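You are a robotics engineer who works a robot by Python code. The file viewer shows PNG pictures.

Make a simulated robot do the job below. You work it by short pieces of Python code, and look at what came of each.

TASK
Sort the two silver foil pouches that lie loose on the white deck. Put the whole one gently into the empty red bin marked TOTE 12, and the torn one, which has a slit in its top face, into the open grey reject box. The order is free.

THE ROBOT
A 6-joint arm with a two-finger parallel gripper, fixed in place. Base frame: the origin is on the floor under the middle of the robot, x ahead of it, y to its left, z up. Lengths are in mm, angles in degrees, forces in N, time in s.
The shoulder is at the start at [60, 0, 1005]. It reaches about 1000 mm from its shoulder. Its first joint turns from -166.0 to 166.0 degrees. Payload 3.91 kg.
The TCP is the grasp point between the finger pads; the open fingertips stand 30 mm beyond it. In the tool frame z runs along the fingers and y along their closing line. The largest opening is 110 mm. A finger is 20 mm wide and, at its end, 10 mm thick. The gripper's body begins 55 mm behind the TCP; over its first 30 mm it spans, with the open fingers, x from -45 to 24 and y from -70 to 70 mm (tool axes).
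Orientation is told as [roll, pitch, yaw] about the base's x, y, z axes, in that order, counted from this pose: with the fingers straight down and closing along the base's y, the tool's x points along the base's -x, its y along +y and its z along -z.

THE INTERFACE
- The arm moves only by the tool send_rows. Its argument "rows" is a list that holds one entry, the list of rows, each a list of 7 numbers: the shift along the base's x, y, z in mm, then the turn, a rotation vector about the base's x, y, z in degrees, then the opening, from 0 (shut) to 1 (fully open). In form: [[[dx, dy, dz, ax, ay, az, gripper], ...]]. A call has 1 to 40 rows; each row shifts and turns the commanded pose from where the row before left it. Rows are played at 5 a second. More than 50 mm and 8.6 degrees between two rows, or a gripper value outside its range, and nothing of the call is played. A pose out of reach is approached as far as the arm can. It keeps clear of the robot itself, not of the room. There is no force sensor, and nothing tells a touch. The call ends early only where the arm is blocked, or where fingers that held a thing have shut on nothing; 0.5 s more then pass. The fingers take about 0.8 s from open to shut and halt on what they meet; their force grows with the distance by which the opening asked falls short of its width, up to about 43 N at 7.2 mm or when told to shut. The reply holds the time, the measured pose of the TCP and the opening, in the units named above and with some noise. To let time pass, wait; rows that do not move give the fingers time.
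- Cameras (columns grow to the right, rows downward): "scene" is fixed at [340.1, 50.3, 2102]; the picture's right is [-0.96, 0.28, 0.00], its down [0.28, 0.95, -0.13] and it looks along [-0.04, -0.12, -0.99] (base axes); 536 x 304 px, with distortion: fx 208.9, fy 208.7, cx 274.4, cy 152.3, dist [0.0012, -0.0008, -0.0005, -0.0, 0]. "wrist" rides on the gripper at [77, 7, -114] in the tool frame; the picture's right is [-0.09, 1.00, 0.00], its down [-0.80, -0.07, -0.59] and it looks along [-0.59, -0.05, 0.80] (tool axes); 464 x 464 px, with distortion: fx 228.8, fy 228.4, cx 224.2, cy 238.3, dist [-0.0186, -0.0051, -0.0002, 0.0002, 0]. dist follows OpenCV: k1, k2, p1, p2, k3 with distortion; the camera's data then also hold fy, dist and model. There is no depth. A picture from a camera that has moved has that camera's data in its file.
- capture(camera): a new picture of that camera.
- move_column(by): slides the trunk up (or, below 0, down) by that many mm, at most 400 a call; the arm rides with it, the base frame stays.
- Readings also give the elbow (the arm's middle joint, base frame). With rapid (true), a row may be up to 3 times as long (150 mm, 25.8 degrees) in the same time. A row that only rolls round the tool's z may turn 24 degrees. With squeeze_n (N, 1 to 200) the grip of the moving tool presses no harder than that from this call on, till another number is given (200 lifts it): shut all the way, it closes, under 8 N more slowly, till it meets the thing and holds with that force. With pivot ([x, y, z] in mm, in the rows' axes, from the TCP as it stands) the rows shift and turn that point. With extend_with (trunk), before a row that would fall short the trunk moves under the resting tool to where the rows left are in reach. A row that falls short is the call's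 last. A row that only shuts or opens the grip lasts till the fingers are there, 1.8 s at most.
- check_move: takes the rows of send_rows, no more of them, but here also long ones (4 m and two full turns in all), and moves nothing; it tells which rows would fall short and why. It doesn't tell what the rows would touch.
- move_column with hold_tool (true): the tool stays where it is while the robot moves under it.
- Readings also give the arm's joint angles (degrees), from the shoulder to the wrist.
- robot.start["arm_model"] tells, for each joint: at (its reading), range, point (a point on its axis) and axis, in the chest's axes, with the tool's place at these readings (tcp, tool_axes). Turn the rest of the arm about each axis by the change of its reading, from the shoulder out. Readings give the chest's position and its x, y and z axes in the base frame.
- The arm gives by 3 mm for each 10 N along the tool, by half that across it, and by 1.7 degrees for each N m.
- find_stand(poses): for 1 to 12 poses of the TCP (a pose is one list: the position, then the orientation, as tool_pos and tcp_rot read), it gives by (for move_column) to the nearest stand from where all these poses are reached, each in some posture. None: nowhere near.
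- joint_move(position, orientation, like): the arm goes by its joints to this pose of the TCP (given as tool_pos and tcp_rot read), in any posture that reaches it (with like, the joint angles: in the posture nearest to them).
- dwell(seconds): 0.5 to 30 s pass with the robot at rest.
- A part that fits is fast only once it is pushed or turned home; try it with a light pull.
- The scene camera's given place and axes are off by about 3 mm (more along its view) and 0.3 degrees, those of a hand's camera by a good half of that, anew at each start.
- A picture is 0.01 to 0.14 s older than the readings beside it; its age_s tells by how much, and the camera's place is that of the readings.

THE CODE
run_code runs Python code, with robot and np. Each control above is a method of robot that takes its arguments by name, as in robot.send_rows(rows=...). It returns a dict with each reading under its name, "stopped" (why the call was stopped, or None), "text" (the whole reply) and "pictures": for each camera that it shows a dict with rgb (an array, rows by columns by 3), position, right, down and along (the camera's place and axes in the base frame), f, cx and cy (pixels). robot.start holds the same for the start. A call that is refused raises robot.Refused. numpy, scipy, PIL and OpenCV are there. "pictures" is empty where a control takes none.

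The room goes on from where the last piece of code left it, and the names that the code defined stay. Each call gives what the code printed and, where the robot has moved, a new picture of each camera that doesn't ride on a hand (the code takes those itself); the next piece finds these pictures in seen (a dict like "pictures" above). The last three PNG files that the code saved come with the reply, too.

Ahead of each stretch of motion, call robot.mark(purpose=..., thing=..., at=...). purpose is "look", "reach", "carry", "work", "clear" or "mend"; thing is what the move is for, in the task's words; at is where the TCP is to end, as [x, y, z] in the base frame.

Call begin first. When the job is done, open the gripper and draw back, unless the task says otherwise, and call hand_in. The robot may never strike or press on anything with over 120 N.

Request:
begin()

```text
The code runs in /workdir/runs/start0.
t: 0.0
tool_pos: [356.3, -30.6, 1114.9]
tcp_rot: [-0.1, 0.0, 0.1]
opening: 110.1
joint angles: [-6.7, -0.4, 0.0, 101.0, 0.0, 79.4, 6.7]
elbow: [5.9, -5.4, 1434.7]
trunk travel left (down, up): [-420.0, 120.0]
chest position: [0.3, 0.8, 1004.4]
chest axes: [[1.0, 0.0002, 0.0], [-0.0002, 1.0, 0.0], [0.0, 0.0, 1.0]]
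at 0 s; pictures: scene
```

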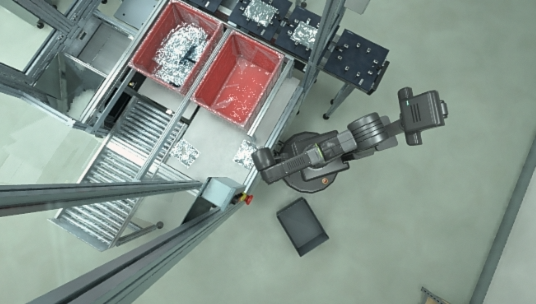

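```python
from PIL import Image
import cv2
print(robot.start.keys())
print(robot.start['arm_model'])
s=robot.start['pictures']['scene']
print({k:v for k,v in s.items() if k!='rgb'})
Image.fromarray(s['rgb']).resize((1608,912),Image.LANCZOS).save('s.png')
w=robot.capture(camera='wrist')['pictures']['wrist']
print({k:v for k,v in w.items() if k!='rgb'})
Image.fromarray(w['rgb']).resize((928,928),Image.LANCZOS).save('w.png')
Image.fromarray(s['rgb'][100:220,150:310]).resize((1280,960),Image.LANCZOS).save('s2.png')
```

```text
dict_keys(['stopped', 'text', 't', 'tool_pos', 'tcp_rot', 'opening', 'joint angles', 'elbow', 'trunk travel left (down, up)', 'chest position', 'chest axes', 'pictures', 'arm_model'])
{'at': [-6.71, -0.41, 0.0, 101.05, 0.0, 79.36, 6.7], 'range': [[-164.0, 164.0], [-84.0, 118.0], [0.0, 0.0], [2.0, 152.0], [-164.0, 164.0], [-115.0, 115.0], [-172.0, 172.0]], 'point': [[60.0, 0.0, -179.9], [60.0, 0.0, 0.1], [59.1, -0.1, 129.1], [7.3, -6.2, 429.8], [110.6, 6.0, 359.3], [357.1, -30.6, 314.2], [357.1, -30.6, 244.2]], 'axis': [[0.0, 0.0, -1.0], [-0.1168, 0.9932, 0.0], [0.0, 0.0, 0.0], [-0.1168, 0.9932, 0.0], [0.9761, 0.1148, -0.1846], [-0.1168, 0.9932, -0.0001], [0.0, -0.0001, -1.0]], 'slides': [False, False, False, False, False, False, False], 'tcp': [357.1, -30.6, 109.2], 'tool_axes': [[-1.0, -0.0002, 0.0], [-0.0002, 1.0, -0.0001], [0.0, -0.0001, -1.0]]}
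{'position': array([ 340.1,   50.3, 2102. ]), 'right': array([-0.9588,  0.2842,  0.    ]), 'down': array([ 0.2819,  0.9512, -0.1253]), 'along': array([-0.0356, -0.1202, -0.9921]), 'f': 208.9, 'cx': 274.4, 'cy': 152.3, 'fy': 208.7, 'dist': array([ 0.0012, -0.0008, -0.0005, -0.    ,  0.    ]), 'model': 'radial', 'age_s': 0.025}
{'position': array([ 280. ,  -23.5, 1228.7]), 'right': array([8.730e-02, 9.962e-01, 3.000e-04]), 'down': array([ 0.8013, -0.0704,  0.5942]), 'along': array([ 0.5919, -0.0517, -0.8044]), 'f': 228.8, 'cx': 224.2, 'cy': 238.3, 'fy': 228.4, 'dist': array([-0.0186, -0.0051, -0.0002,  0.0002,  0.    ]), 'model': 'radial', 'age_s': 0.039}
at 0 s; pictures: s.png, w.png, s2.png
```

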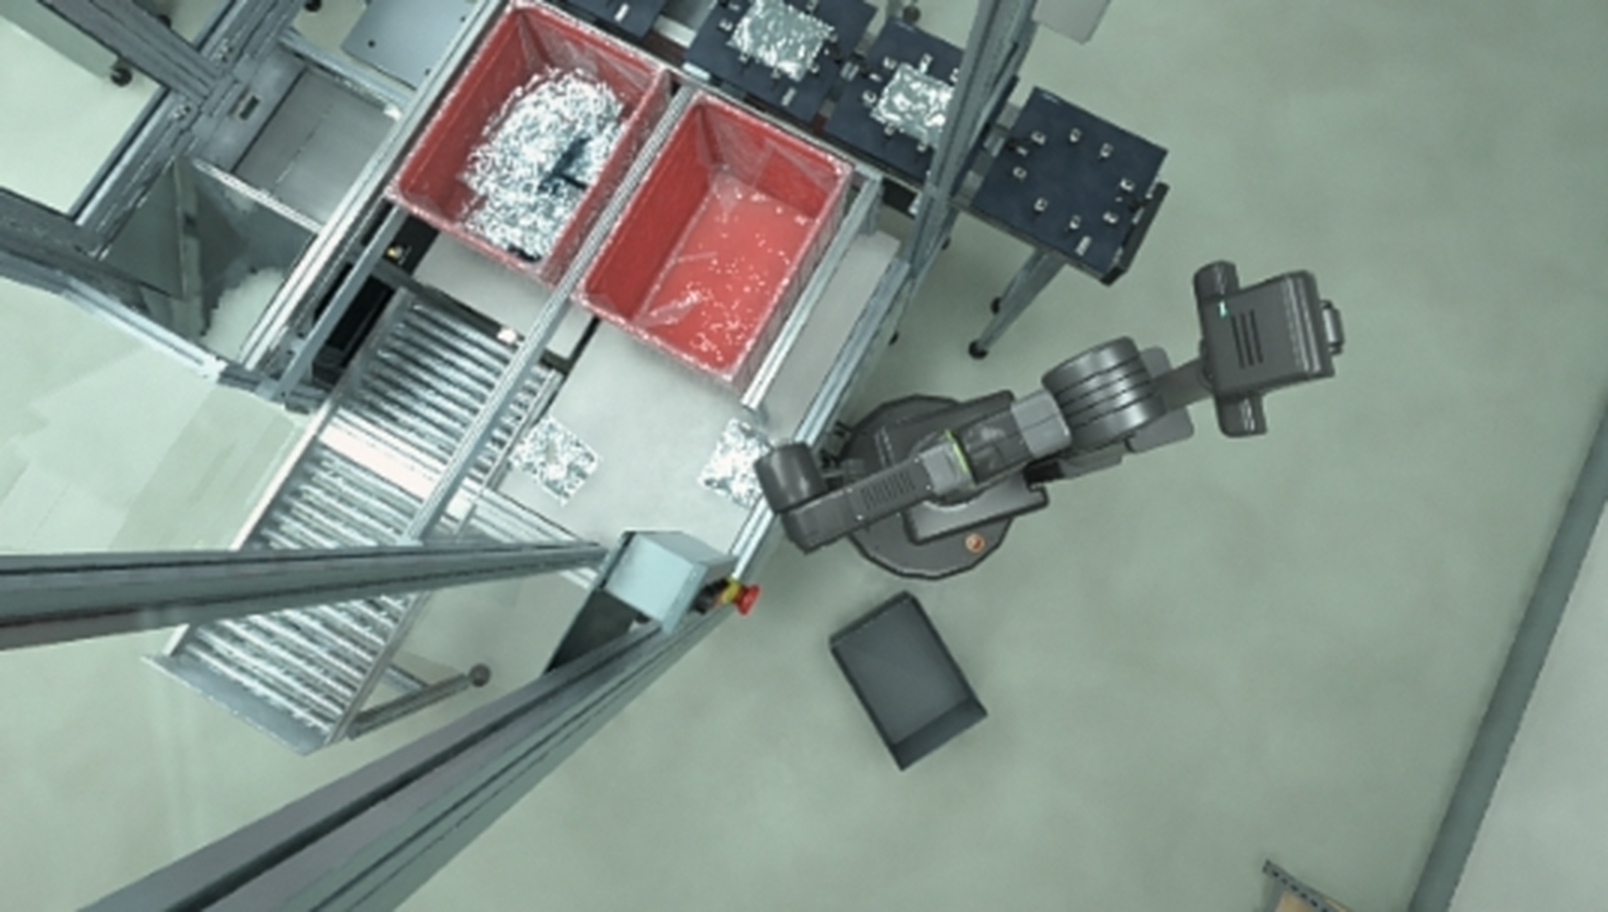

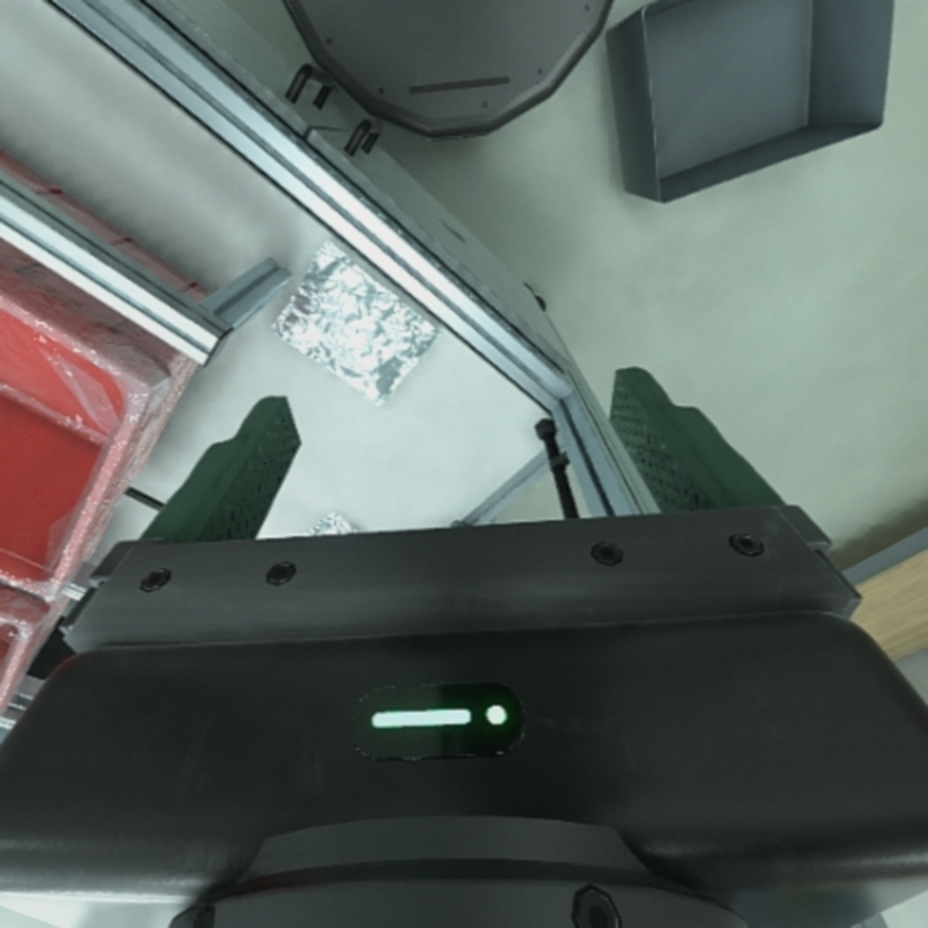

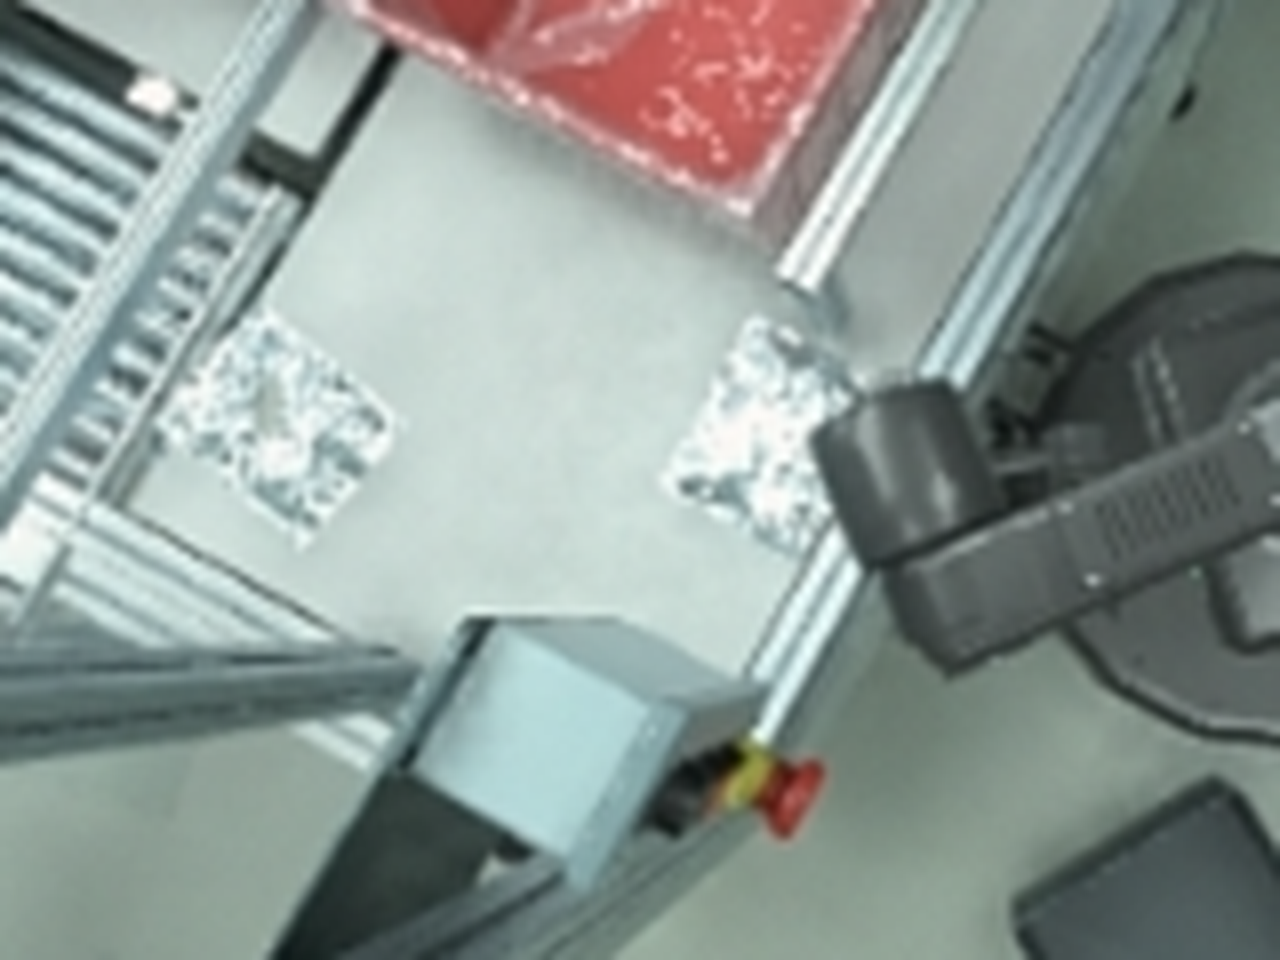

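```python
from scipy.spatial.transform import Rotation as Rot
def K(c): return np.array([[c['f'],0,c['cx']],[0,c['fy'],c['cy']],[0,0,1]])
def Rm(c): return np.array([c['right'],c['down'],c['along']])
def ray(c,u,v):
    p=cv2.undistortPoints(np.array([[[u,v]]],float),K(c),np.array(c['dist'],float))[0,0]
    d=Rm(c).T@np.array([p[0],p[1],1]); return np.array(c['position'],float),d/np.linalg.norm(d)
def onz(c,u,v,z):
    o,d=ray(c,u,v); return o+d*(z-o[2])/d[2]
def proj(c,P):
    P=np.atleast_2d(np.array(P,float)); q=(P-c['position'])@Rm(c).T
    return cv2.projectPoints(q,np.zeros(3),np.zeros(3),K(c),np.array(c['dist'],float))[0][:,0]
def tri(*obs):
    A=np.zeros((3,3));b=np.zeros(3);rs=[]
    for c,u,v in obs:
        o,d=ray(c,u,v);M=np.eye(3)-np.outer(d,d);A+=M;b+=M@o;rs.append((o,M))
    P=np.linalg.solve(A,b); return P.round(1),[round(float(np.linalg.norm(M@(P-o))),1) for o,M in rs]
def avg(cam,n=8):
    ps=[robot.capture(camera=cam)['pictures'][cam] for _ in range(n)]
    c=dict(ps[-1]); c['rgb']=np.mean([p['rgb'].astype(float) for p in ps],0).round().astype(np.uint8)
    for k in ['position','right','down','along']: c[k]=np.mean([p[k] for p in ps],0)
    return c
from PIL import ImageDraw
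def crop(c,x0,y0,x1,y1,k,name,step=10,pts=None):
    im=Image.fromarray(c['rgb'][y0:y1,x0:x1]).resize(((x1-x0)*k,(y1-y0)*k),Image.BICUBIC)
    d=ImageDraw.Draw(im)
    for x in range((x0+step-1)//step*step,x1,step):
        X=(x-x0+.5)*k; d.line([X,0,X,8],fill='yellow'); d.text((X+2,8),str(x),fill='yellow')
        for y in range((y0+step-1)//step*step,y1,step):
            Y=(y-y0+.5)*k; d.ellipse([X-1,Y-1,X+1,Y+1],fill='magenta')
    for y in range((y0+step-1)//step*step,y1,step):
        Y=(y-y0+.5)*k; d.line([0,Y,8,Y],fill='yellow'); d.text((10,Y-5),str(y),fill='yellow')
    if pts is not None:
        for u,v in pts:
            X=(u-x0+.5)*k;Y=(v-y0+.5)*k; d.ellipse([X-3,Y-3,X+3,Y+3],outline='lime')
    im.save(name)
S0=avg('scene');W0=avg('wrist')
crop(S0,160,125,270,185,12,'a.png')
crop(W0,120,105,240,215,9,'b.png')
crop(S0,265,185,345,265,12,'c.png')
```

```text
at 0 s; pictures: a.png, b.png, c.png
```

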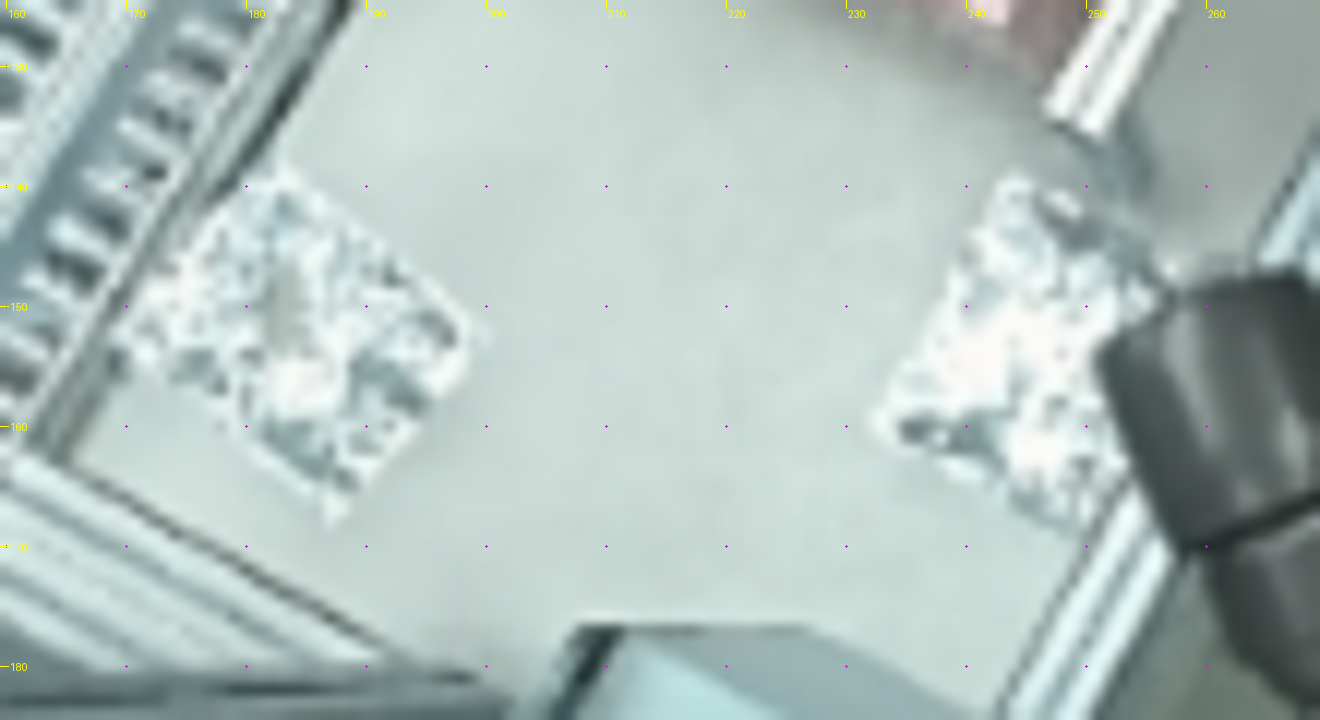

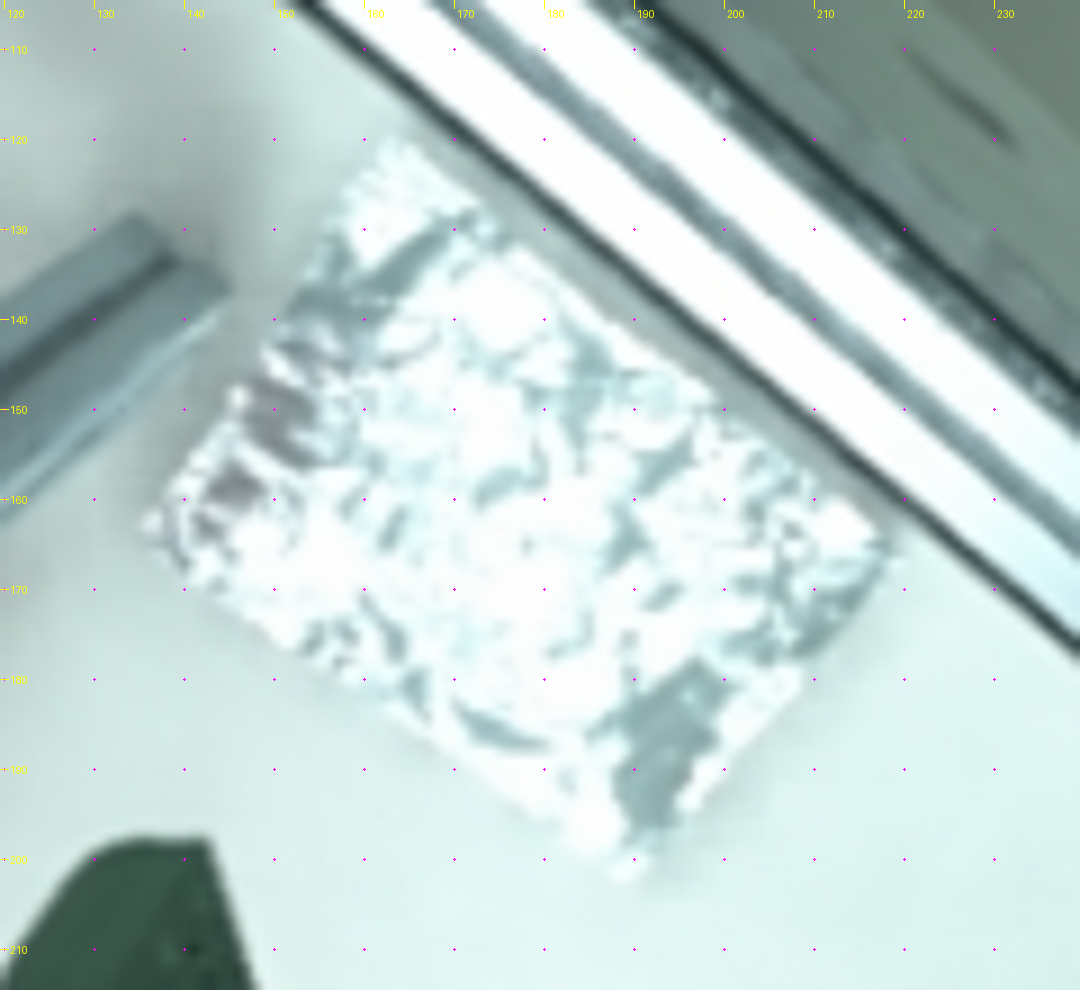

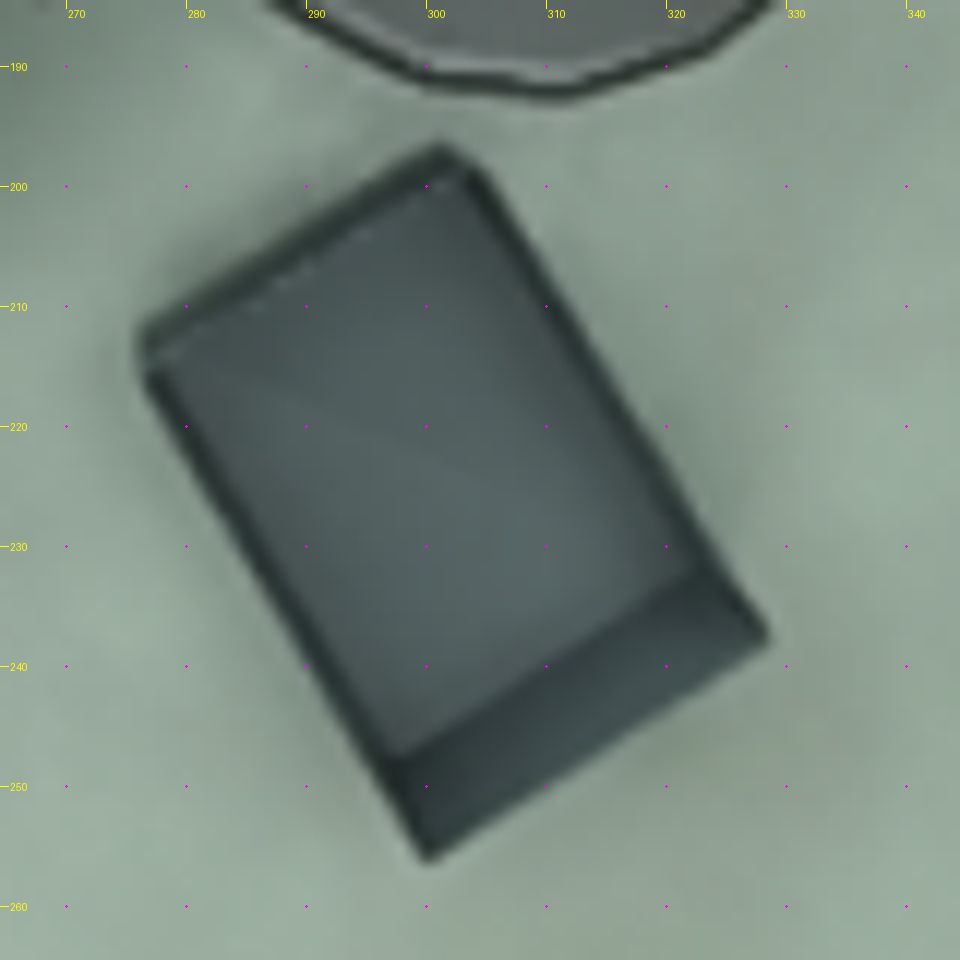

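```python
print(tri((S0,243.7,138.5),(W0,135.5,162.5)))
print(tri((S0,232,160.3),(W0,189,202.5)))
print(tri((S0,249,169.5),(W0,219.5,165)))
print('box')
print(tri((S0,276.5,215.5),(W0,331,101)))
print(tri((S0,300,256.5),(W0,441.5,62.5)))
print(tri((S0,297,248),(W0,404,62)))
print(tri((S0,276,212),(W0,313,95)))
crop(W0,0,60,160,330,5,'a.png')
crop(S0,180,20,310,150,9,'b.png')
crop(W0,290,0,464,120,7,'c.png')
```

```text
(array([ 476.3, -304.2,  552.1]), [0.4, 0.4])
(array([ 596. , -160.8,  601.5]), [1.7, 1.7])
(array([497.9, -60.8, 578.4]), [4.9, 4.9])
box
(array([406.3, 357.6, 261.3]), [5.9, 5.9])
(array([312.3, 736.6, 246.8]), [6.2, 6.2])
(array([311.4, 734.2,  36. ]), [9.0, 9.0])
(array([408.1, 364.8,  25. ]), [8.7, 8.7])
at 0 s; pictures: a.png, b.png, c.png
```

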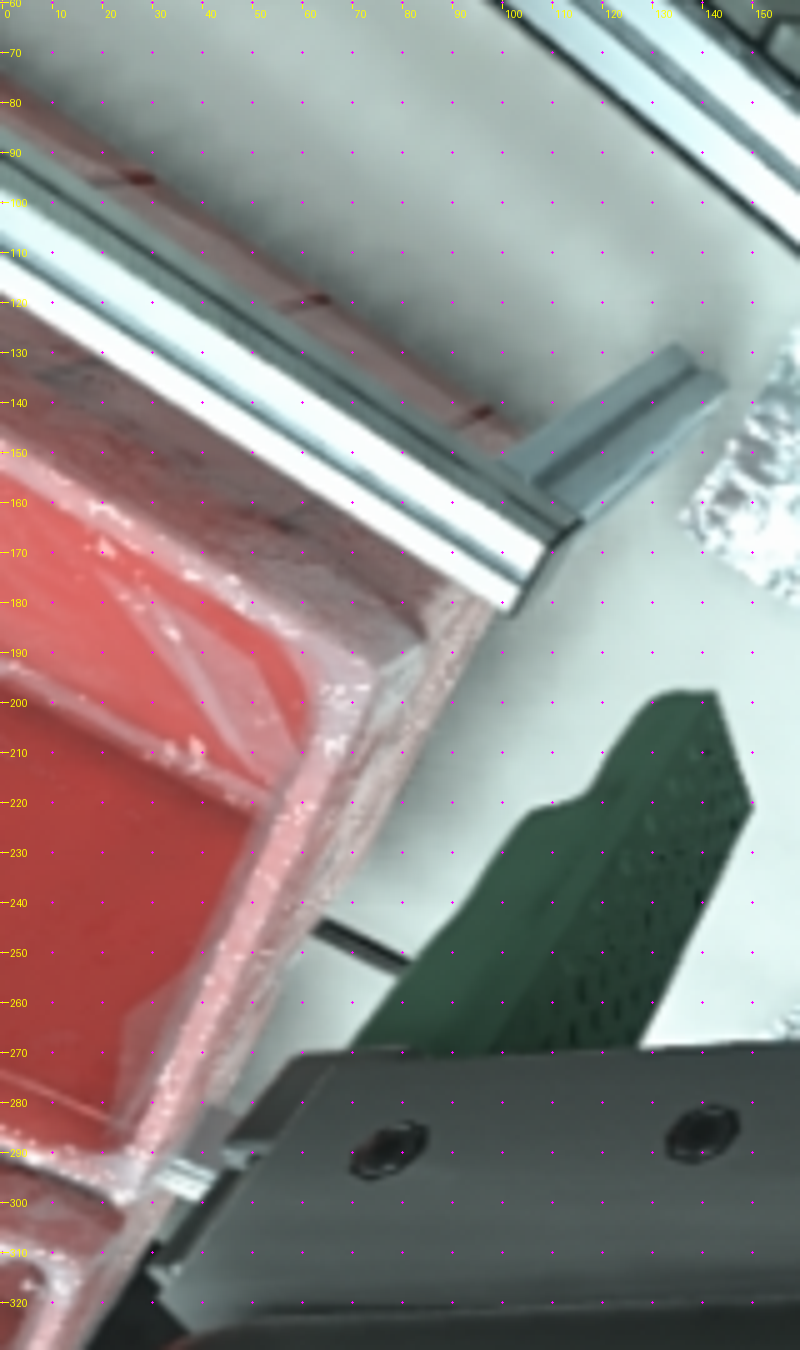

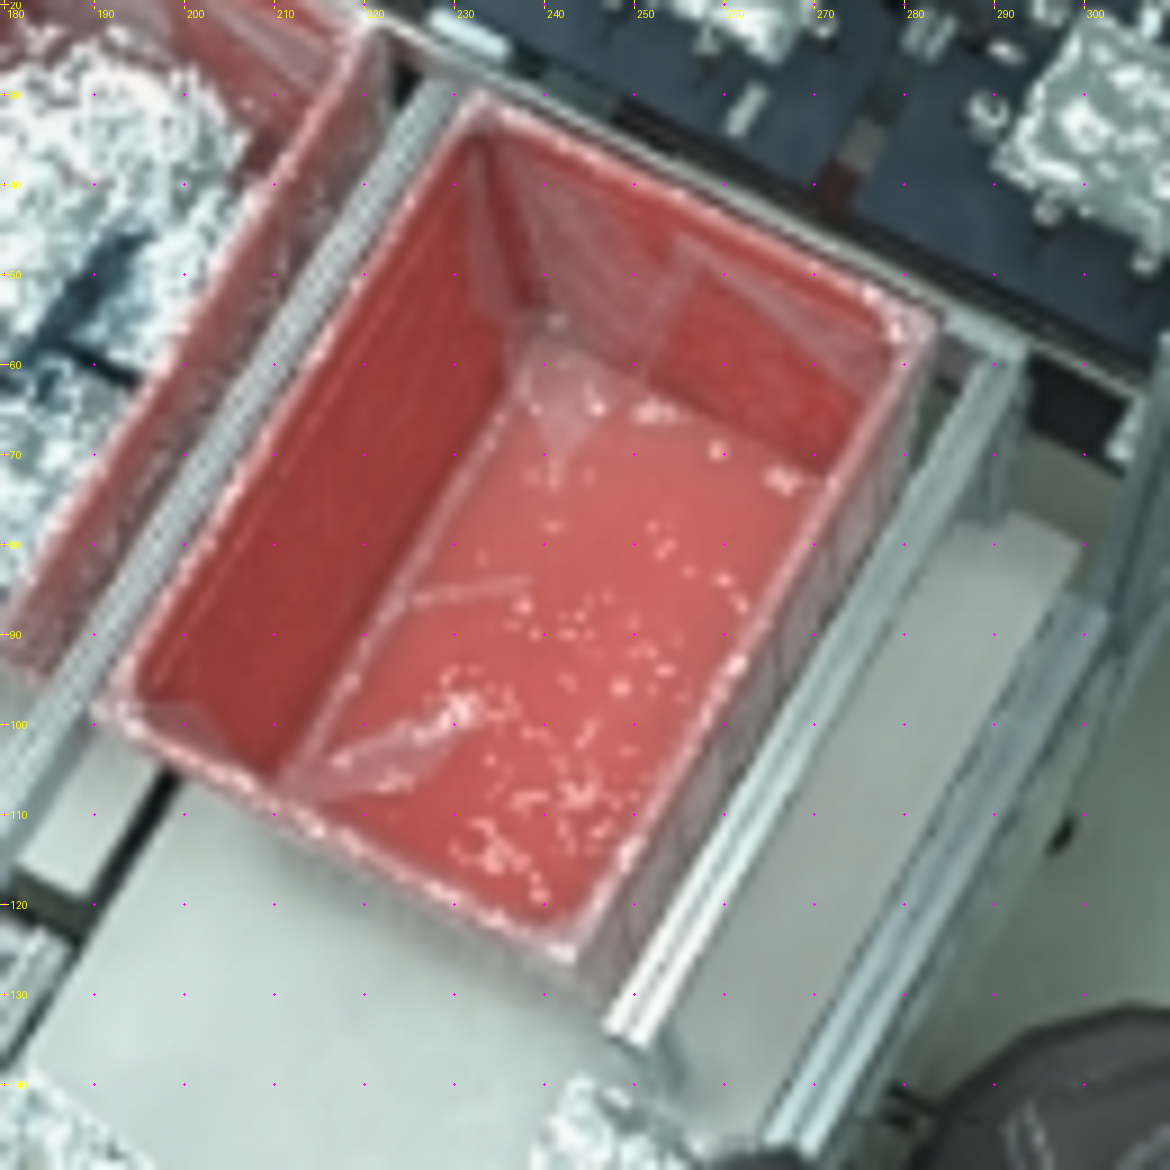

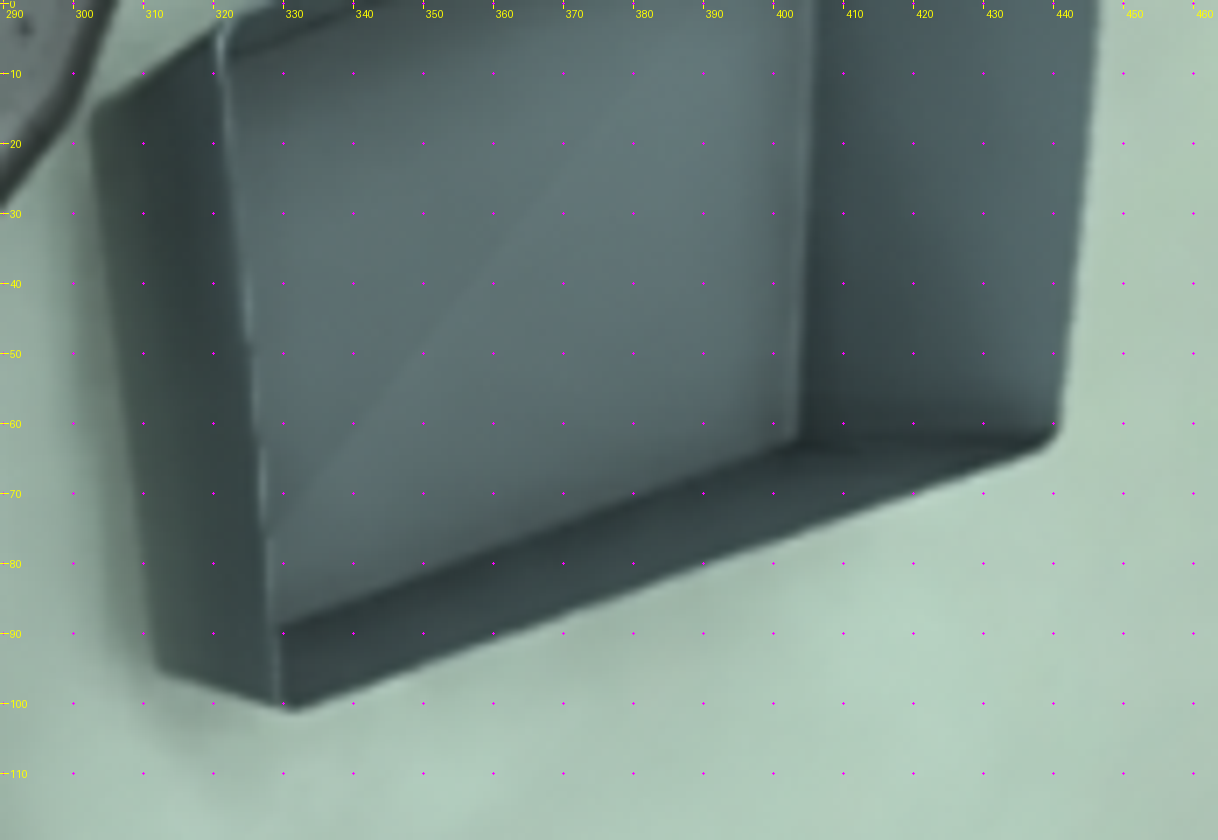

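```python
print('rail end',tri((S0,246.5,133.5),(W0,101.5,182)),tri((S0,251,135.8),(W0,109,169)))
print('bin rim',tri((S0,242.5,125.5),(W0,69,196)),tri((S0,191.5,98.5),(W0,25,298)))
print('box',tri((S0,303,198),(W0,321,4)))
for z in (560,580,600,620,650,700):
    a=[onz(W0,*p,z) for p in [(135.5,162.5),(189,202.5),(219.5,165),(163.5,119.5)]]
    b=[onz(S0,*p,z) for p in [(243.7,138.5),(232,160.3),(249,169.5)]]
    c=[onz(S0,*p,z) for p in [(182,137.5),(200.3,152.5),(187,168.5),(168,152)]]
    print(z);print(np.round(a)[:,:2].tolist(),[round(np.linalg.norm(a[i]-a[i-1])) for i in range(4)])
    print(np.round(b)[:,:2].tolist(),[round(np.linalg.norm(b[i]-b[i-1])) for i in range(1,3)])
    print(np.round(c)[:,:2].tolist(),[round(np.linalg.norm(c[i]-c[i-1])) for i in range(4)])
Image.fromarray(w['rgb'][105:215,120:240]).resize((1080,990),Image.BICUBIC).save('a.png')
```

```text
rail end (array([ 427.6, -267.8,  822.4]), [0.0, 0.0]) (array([ 405.2, -246. ,  819.7]), [0.6, 0.6])
bin rim (array([ 434.4, -313.7,  859.9]), [0.7, 0.7]) (array([ 692.2, -566.2,  862.5]), [1.0, 1.0])
box (array([147.5, 271.5, 311.3]), [8.1, 8.1])
560
[[474.0, -301.0], [617.0, -168.0], [503.0, -57.0], [369.0, -192.0]] [151, 196, 159, 190]
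[[476.0, -302.0], [603.0, -168.0], [500.0, -67.0]] [184, 144]
[[918.0, -441.0], [814.0, -292.0], [936.0, -204.0], [1043.0, -363.0]] [147, 182, 151, 192]
580
[[468.0, -293.0], [607.0, -164.0], [497.0, -56.0], [367.0, -187.0]] [147, 190, 154, 185]
[[474.0, -298.0], [599.0, -166.0], [498.0, -66.0]] [182, 142]
[[910.0, -435.0], [808.0, -287.0], [929.0, -201.0], [1034.0, -358.0]] [145, 180, 149, 189]
600
[[462.0, -285.0], [597.0, -159.0], [490.0, -55.0], [364.0, -182.0]] [142, 184, 150, 179]
[[472.0, -293.0], [596.0, -163.0], [496.0, -64.0]] [180, 140]
[[903.0, -428.0], [801.0, -283.0], [921.0, -197.0], [1025.0, -353.0]] [143, 177, 147, 187]
620
[[456.0, -276.0], [587.0, -155.0], [483.0, -54.0], [361.0, -177.0]] [138, 178, 145, 173]
[[471.0, -288.0], [593.0, -160.0], [494.0, -63.0]] [177, 138]
[[895.0, -422.0], [795.0, -278.0], [913.0, -194.0], [1016.0, -347.0]] [142, 175, 145, 184]
650
[[448.0, -264.0], [572.0, -149.0], [473.0, -52.0], [357.0, -169.0]] [131, 169, 138, 165]
[[468.0, -282.0], [587.0, -156.0], [491.0, -60.0]] [174, 136]
[[884.0, -412.0], [786.0, -272.0], [902.0, -189.0], [1002.0, -339.0]] [139, 171, 142, 181]
700
[[433.0, -243.0], [547.0, -138.0], [457.0, -50.0], [351.0, -157.0]] [120, 155, 126, 151]
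[[464.0, -270.0], [579.0, -149.0], [486.0, -56.0]] [168, 131]
[[865.0, -396.0], [771.0, -261.0], [882.0, -181.0], [979.0, -326.0]] [134, 166, 137, 175]
at 0 s; pictures: a.png
```

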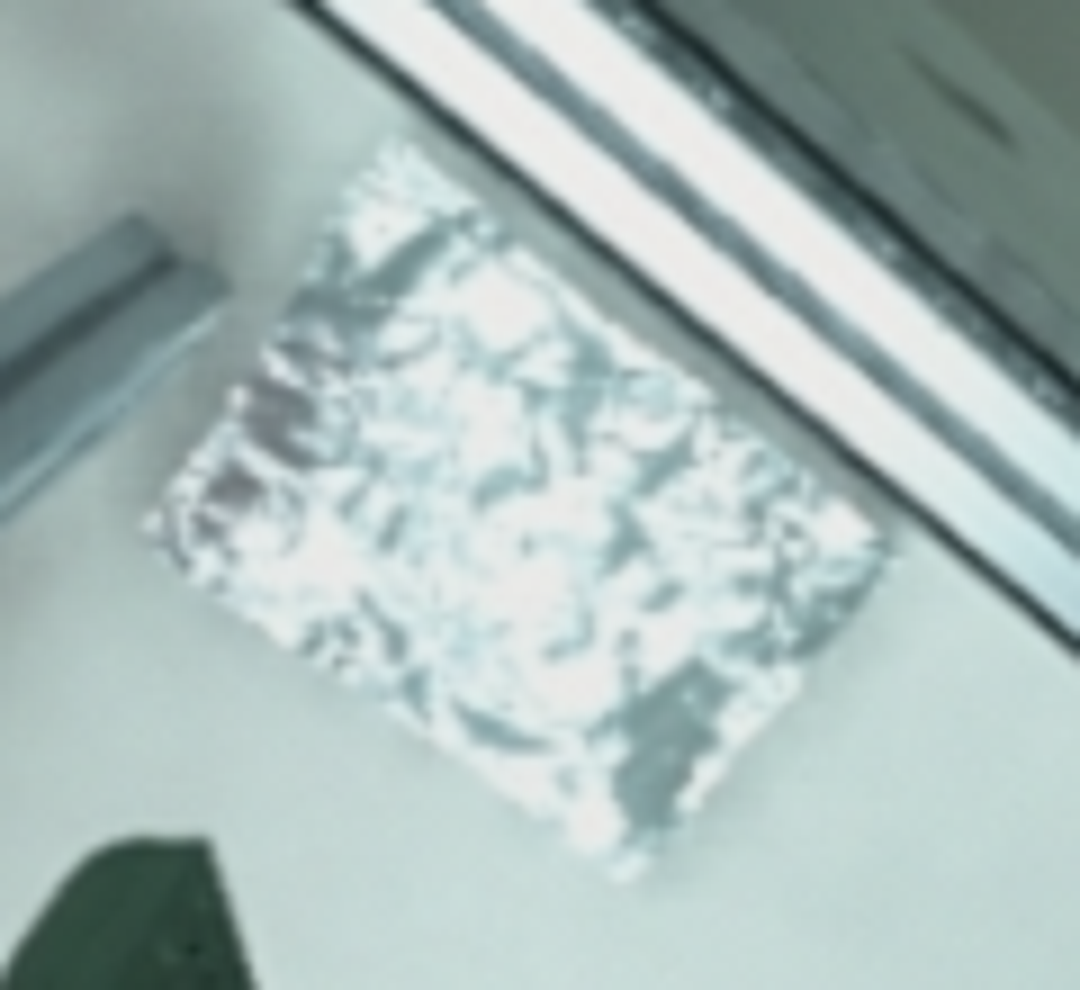

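```python
crop(S0,170,160,280,240,11,'a.png')
crop(W0,200,130,350,280,7,'b.png')
crop(S0,260,0,400,140,8,'c.png')
def plane(c,p,q):
    o,a=ray(c,*p);_,b=ray(c,*q);n=np.cross(a,b);n/=np.linalg.norm(n);return n,n@o
def hit(c,p,pl):
    o,d=ray(c,*p);return (o+d*(pl[1]-pl[0]@o)/(pl[0]@d)).round()
pl=plane(S0,(264,146),(242.3,184))
print(hit(W0,(155,105),pl),hit(W0,(239,175),pl))
```

```text
[ 338. -220.  506.] [570.   2. 479.]
at 0 s; pictures: a.png, b.png, c.png
```

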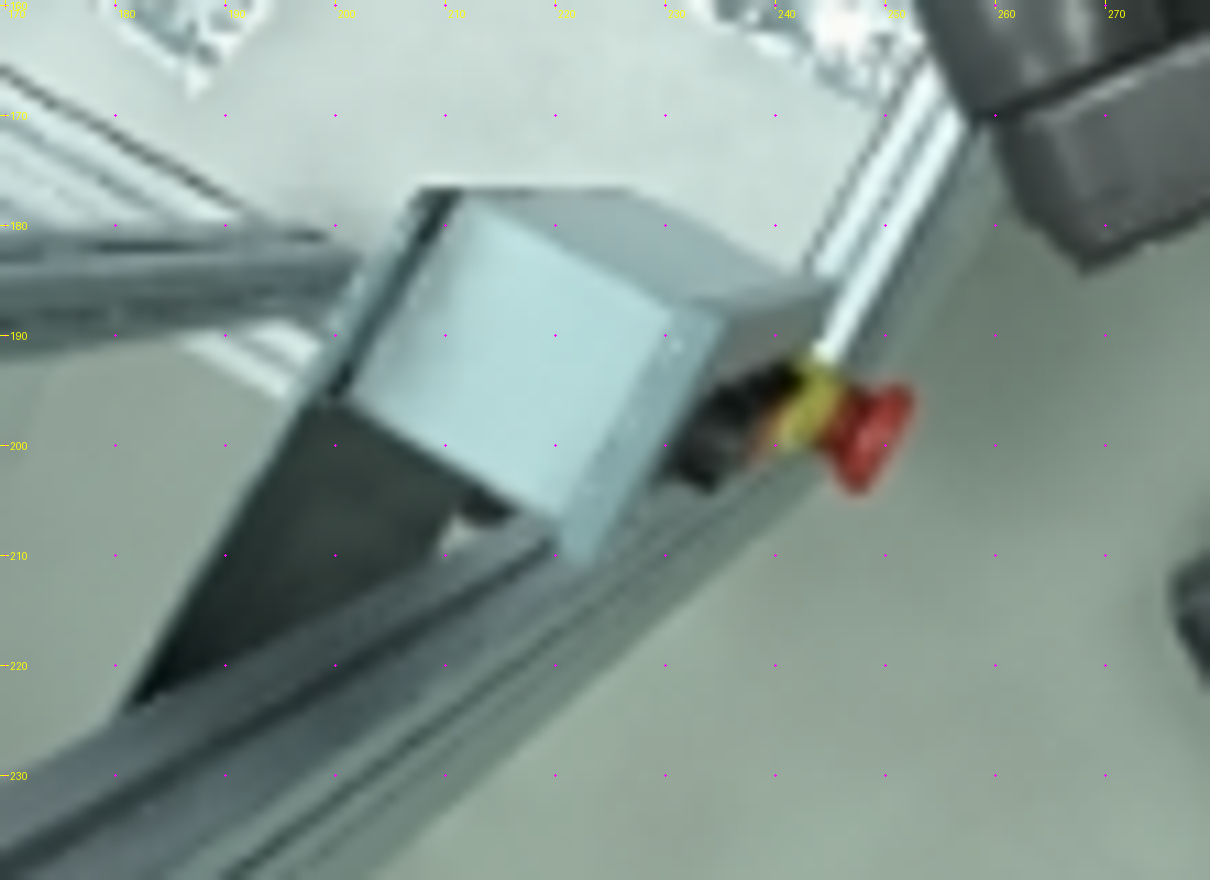

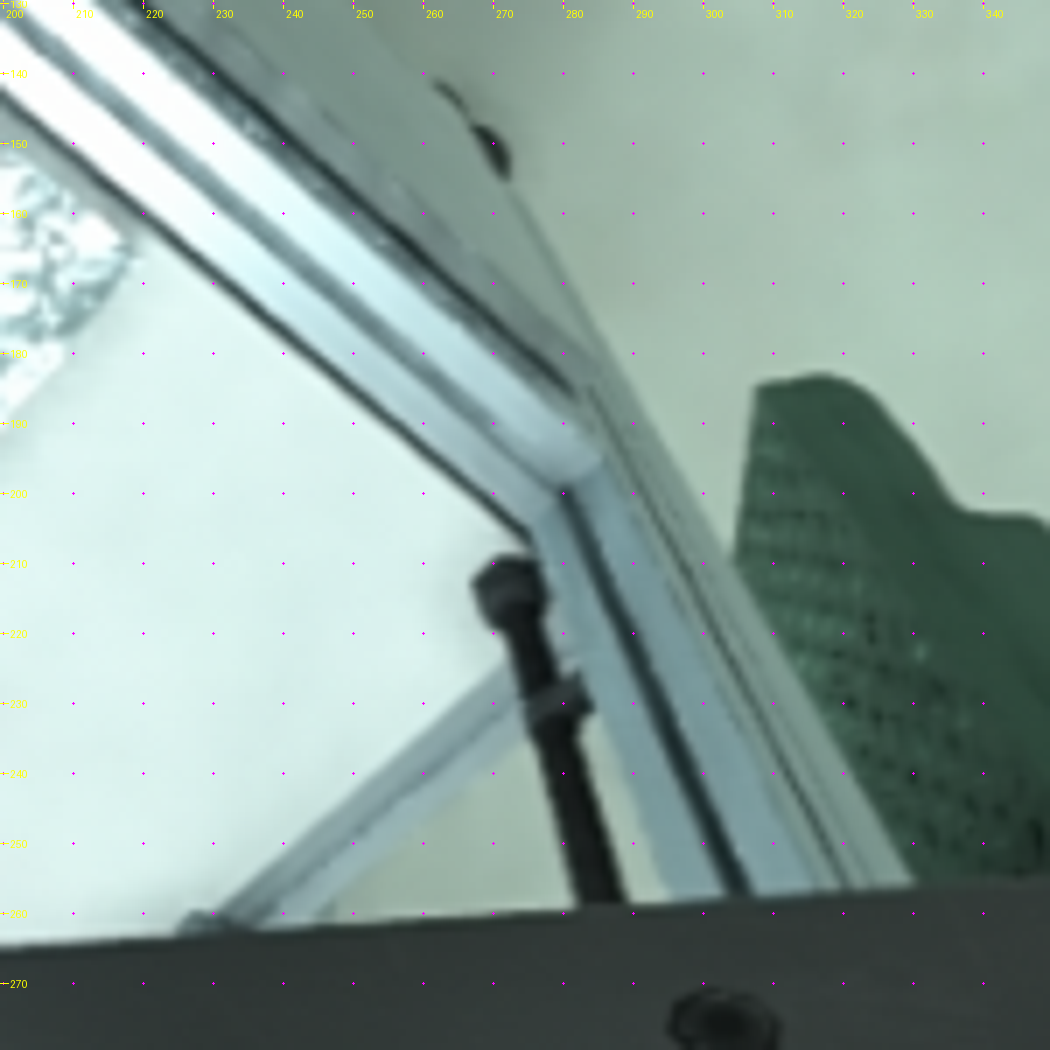

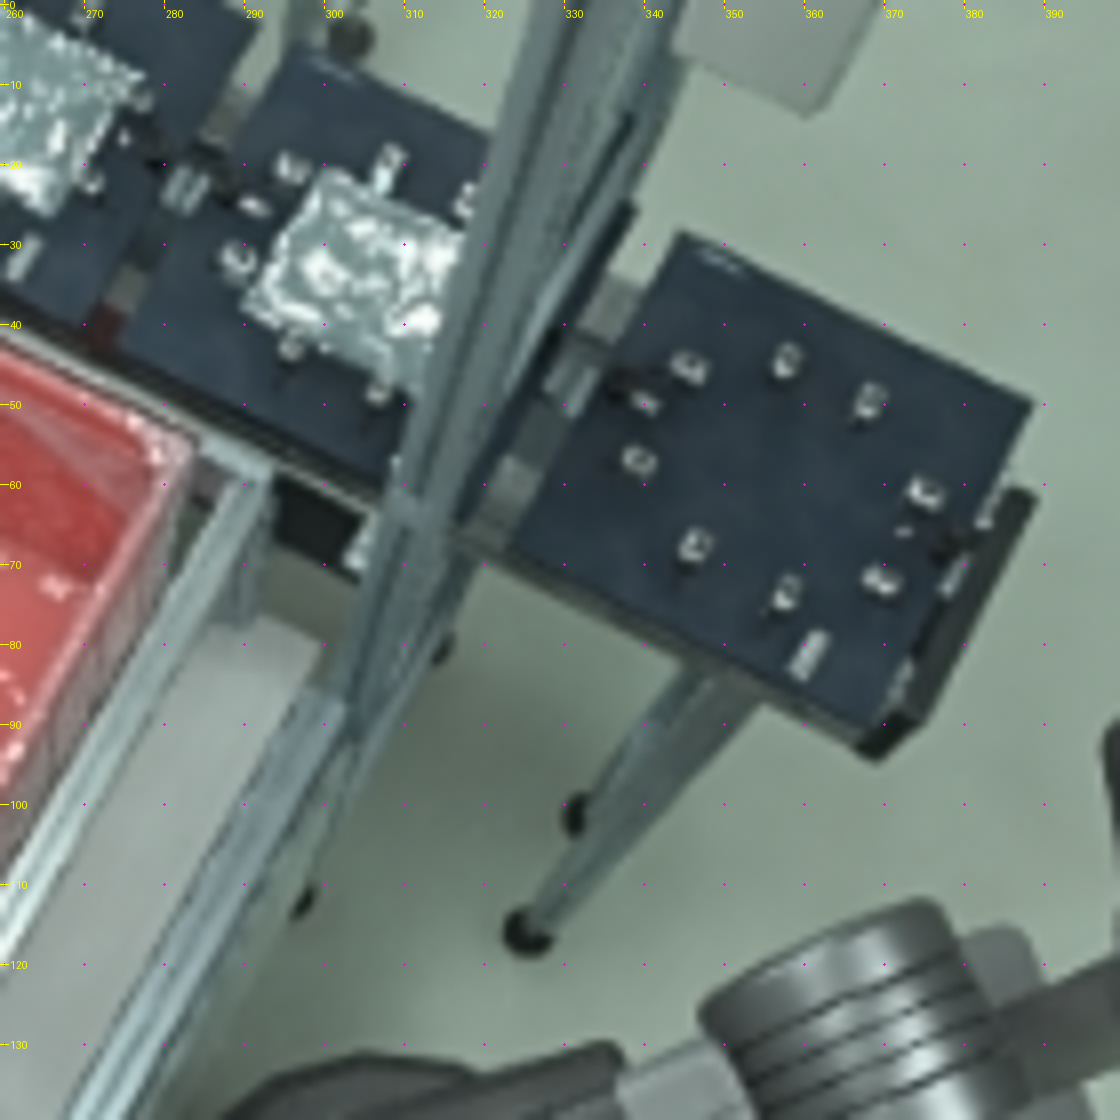

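```python
for z in (560,580,600):
    print(z,'postA',[onz(W0,*p,z).round()[:2].tolist() for p in [(275,204),(286,195)]],'postB',onz(W0,227,260,z).round(),onz(S0,202,183,z).round(),'postC',onz(S0,302,89,z).round())
plA=plane(W0,(280.5,200),(305,256))
plS=plane(S0,(219,209.5),(170,237.5))
print('post slot',hit(W0,(280.5,200),plS),hit(W0,(305,256),plS),hit(S0,(219,209.5),plA))
for z in (1100,1150,1200,1250,1300):
    print(z,[onz(S0,*p,z).round()[:2].tolist() for p in [(207.5,176.5),(235.5,188),(223,211),(198,196)]])
for z in (800,850,900,950,1000):
    print(z,[onz(S0,*p,z).round()[:2].tolist() for p in [(226.5,176.5),(245.5,185.5),(252.5,195.5),(248,204)]])
am=robot.start['arm_model'];ch=np.array(robot.start['chest position'])
pts=np.array(am['point'])+ch
crop(S0,240,80,460,200,6,'a.png',pts=proj(S0,pts))
n=np.array([-0.1168,0.9932,0]);f=np.array([0.9932,0.1168,0])
for p,z in [((268,184),1350),((252,154),1340),((266,147),1350),((305,166),1400),((325,168),1400),((380,146),1470),((375,112),1470)]:
    q=onz(S0,*p,z)-[60,0,0];print(p,round(q@f),round(q@n))
```

```text
560 postA [[647.0, 111.0], [618.0, 145.0]] postB [878. -65. 560.] [856. -70. 560.] postC [ -60. -549.  560.]
580 postA [[636.0, 107.0], [608.0, 140.0]] postB [860. -64. 580.] [849. -68. 580.] postC [ -55. -542.  580.]
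600 postA [[625.0, 103.0], [598.0, 135.0]] postB [842. -62. 600.] [843. -67. 600.] postC [ -50. -534.  600.]
post slot [559.  96. 702.] [560.  97. 919.] [ 562.   99. 1331.]
1100 [[643.0, -50.0], [529.0, 40.0], [613.0, 126.0], [708.0, 26.0]]
1150 [[628.0, -45.0], [520.0, 41.0], [599.0, 122.0], [690.0, 27.0]]
1200 [[613.0, -40.0], [510.0, 41.0], [586.0, 118.0], [671.0, 28.0]]
1250 [[598.0, -35.0], [501.0, 42.0], [572.0, 115.0], [653.0, 29.0]]
1300 [[582.0, -30.0], [491.0, 42.0], [558.0, 111.0], [635.0, 31.0]]
800 [[621.0, -47.0], [523.0, 40.0], [498.0, 110.0], [538.0, 152.0]]
850 [[610.0, -43.0], [516.0, 40.0], [492.0, 108.0], [530.0, 148.0]]
900 [[599.0, -39.0], [509.0, 41.0], [486.0, 106.0], [523.0, 144.0]]
950 [[588.0, -36.0], [502.0, 41.0], [480.0, 103.0], [515.0, 140.0]]
1000 [[578.0, -32.0], [495.0, 41.0], [474.0, 101.0], [508.0, 136.0]]
(268, 184) 312 26
(252, 154) 324 -98
(266, 147) 267 -100
(305, 166) 173 19
(325, 168) 114 52
(380, 146) -52 53
(375, 112) -86 -49
at 0 s; pictures: a.png
```

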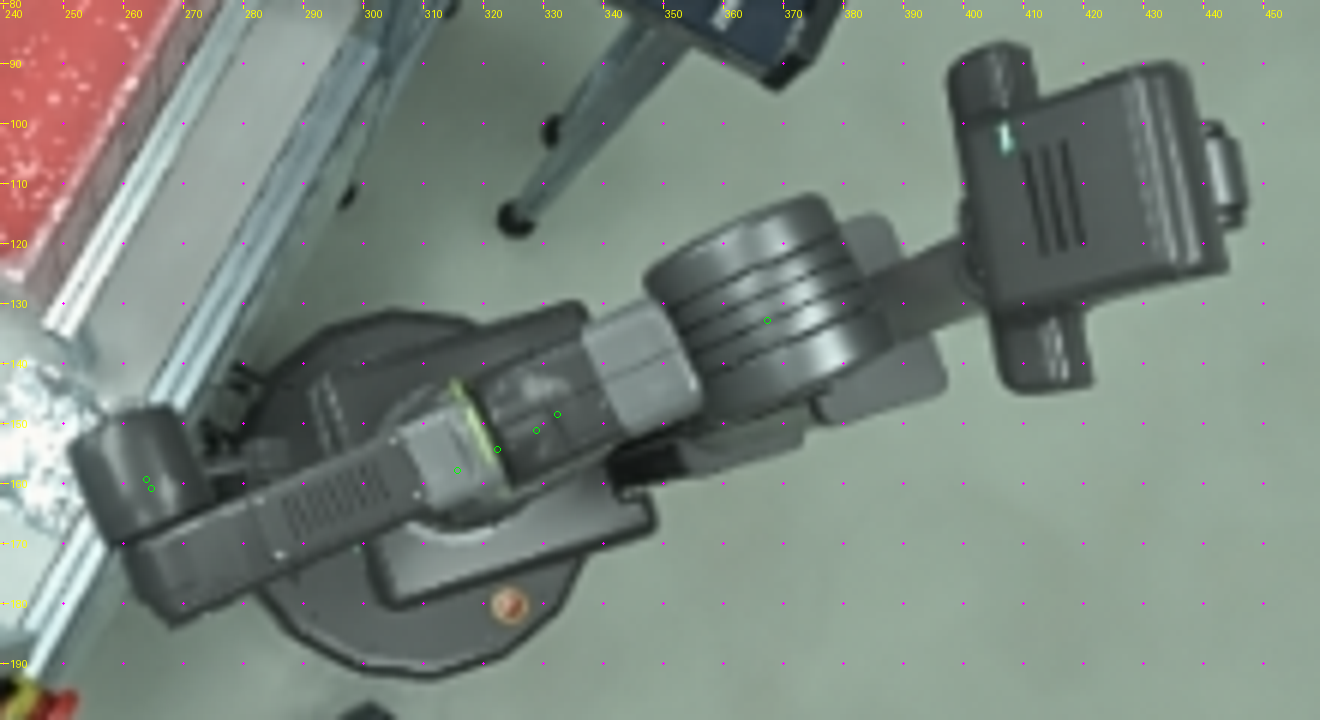

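```python
from scipy.spatial.transform import Slerp
cur={'p':np.array([357.1,-30.6,1114.2]),'R':Rot.identity(),'g':1.0}
def E(r,p,y): return Rot.from_euler('xyz',[r,p,y],degrees=True)
def plan(wps,step=35,astep=7,ease=True,start=None):
    """wps: list of (pos,R,g); smooth polyline"""
    st=start or cur
    P=[st['p']]+[np.array(w[0],float) for w in wps];Rs=[st['R']]+[w[1] for w in wps];G=[st['g']]+[w[2] for w in wps]
    L=[max(np.linalg.norm(P[i+1]-P[i])/step,np.degrees((Rs[i+1]*Rs[i].inv()).magnitude())/astep,1e-3) for i in range(len(wps))]
    T=np.r_[0,np.cumsum(L)]
    n=max(1,int(np.ceil(T[-1]+(1.6 if ease else 0))))
    v=np.ones(n)
    if ease and n>=4: v[0]=v[-1]=.4;v[1]=v[-2]=.8
    ts=np.cumsum(v)/v.sum()*T[-1];ts[-1]=T[-1]
    sl=Slerp(T,Rot.concatenate(Rs));rows=[];p0=P[0];R0=Rs[0]
    for t in ts:
        p=np.array([np.interp(t,T,[q[k] for q in P]) for k in range(3)]);R=sl(t);g=float(np.interp(t,T,G))
        rows.append([*map(float,p-p0),*map(float,(R*R0.inv()).as_rotvec(degrees=True)),min(1,max(0,g))]);p0=p;R0=R
    return rows
def show(r): print({k:r.get(k) for k in ['stopped','t','tool_pos','tcp_rot','opening','joint angles','elbow','trunk travel left (down, up)']})
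def go(wps,step=35,astep=7,ease=True,**kw):
    rows=plan(wps,step,astep,ease)
    for i in range(0,len(rows),40):
        r=robot.send_rows(rows=[rows[i:i+40]],**kw)
        if r['stopped']:
            print(r['text']);cur.update(p=np.array(r['tool_pos']),R=E(*r['tcp_rot']));return r
    cur.update(p=np.array(wps[-1][0],float),R=wps[-1][1],g=wps[-1][2]);show(r);return r
def full(c,name='w.png'): crop(c,0,0,c['rgb'].shape[1],c['rgb'].shape[0],2 if c['rgb'].shape[0]>400 else 3,name,step=50)
robot.mark(purpose='reach',thing='near silver foil pouch',at=[440,-120,830])
r=go([([440,-120,830],E(0,0,0),1)])
W1=avg('wrist',4);S1=avg('scene',6)
full(W1);crop(W1,100,80,280,250,6,'a.png');crop(S1,160,100,330,220,8,'b.png')
```

```text
{'stopped': None, 't': 3.2, 'tool_pos': [439.2, -120.1, 830.1], 'tcp_rot': [-0.1, 0.1, 0.1], 'opening': 110.1, 'joint angles': [8.2, 40.2, 0.0, 107.1, 0.0, 32.7, -8.2], 'elbow': [297.8, -35.5, 1367.9], 'trunk travel left (down, up)': [-420.0, 120.0]}
at 3 s; pictures: scene, w.png, a.png, b.png
```

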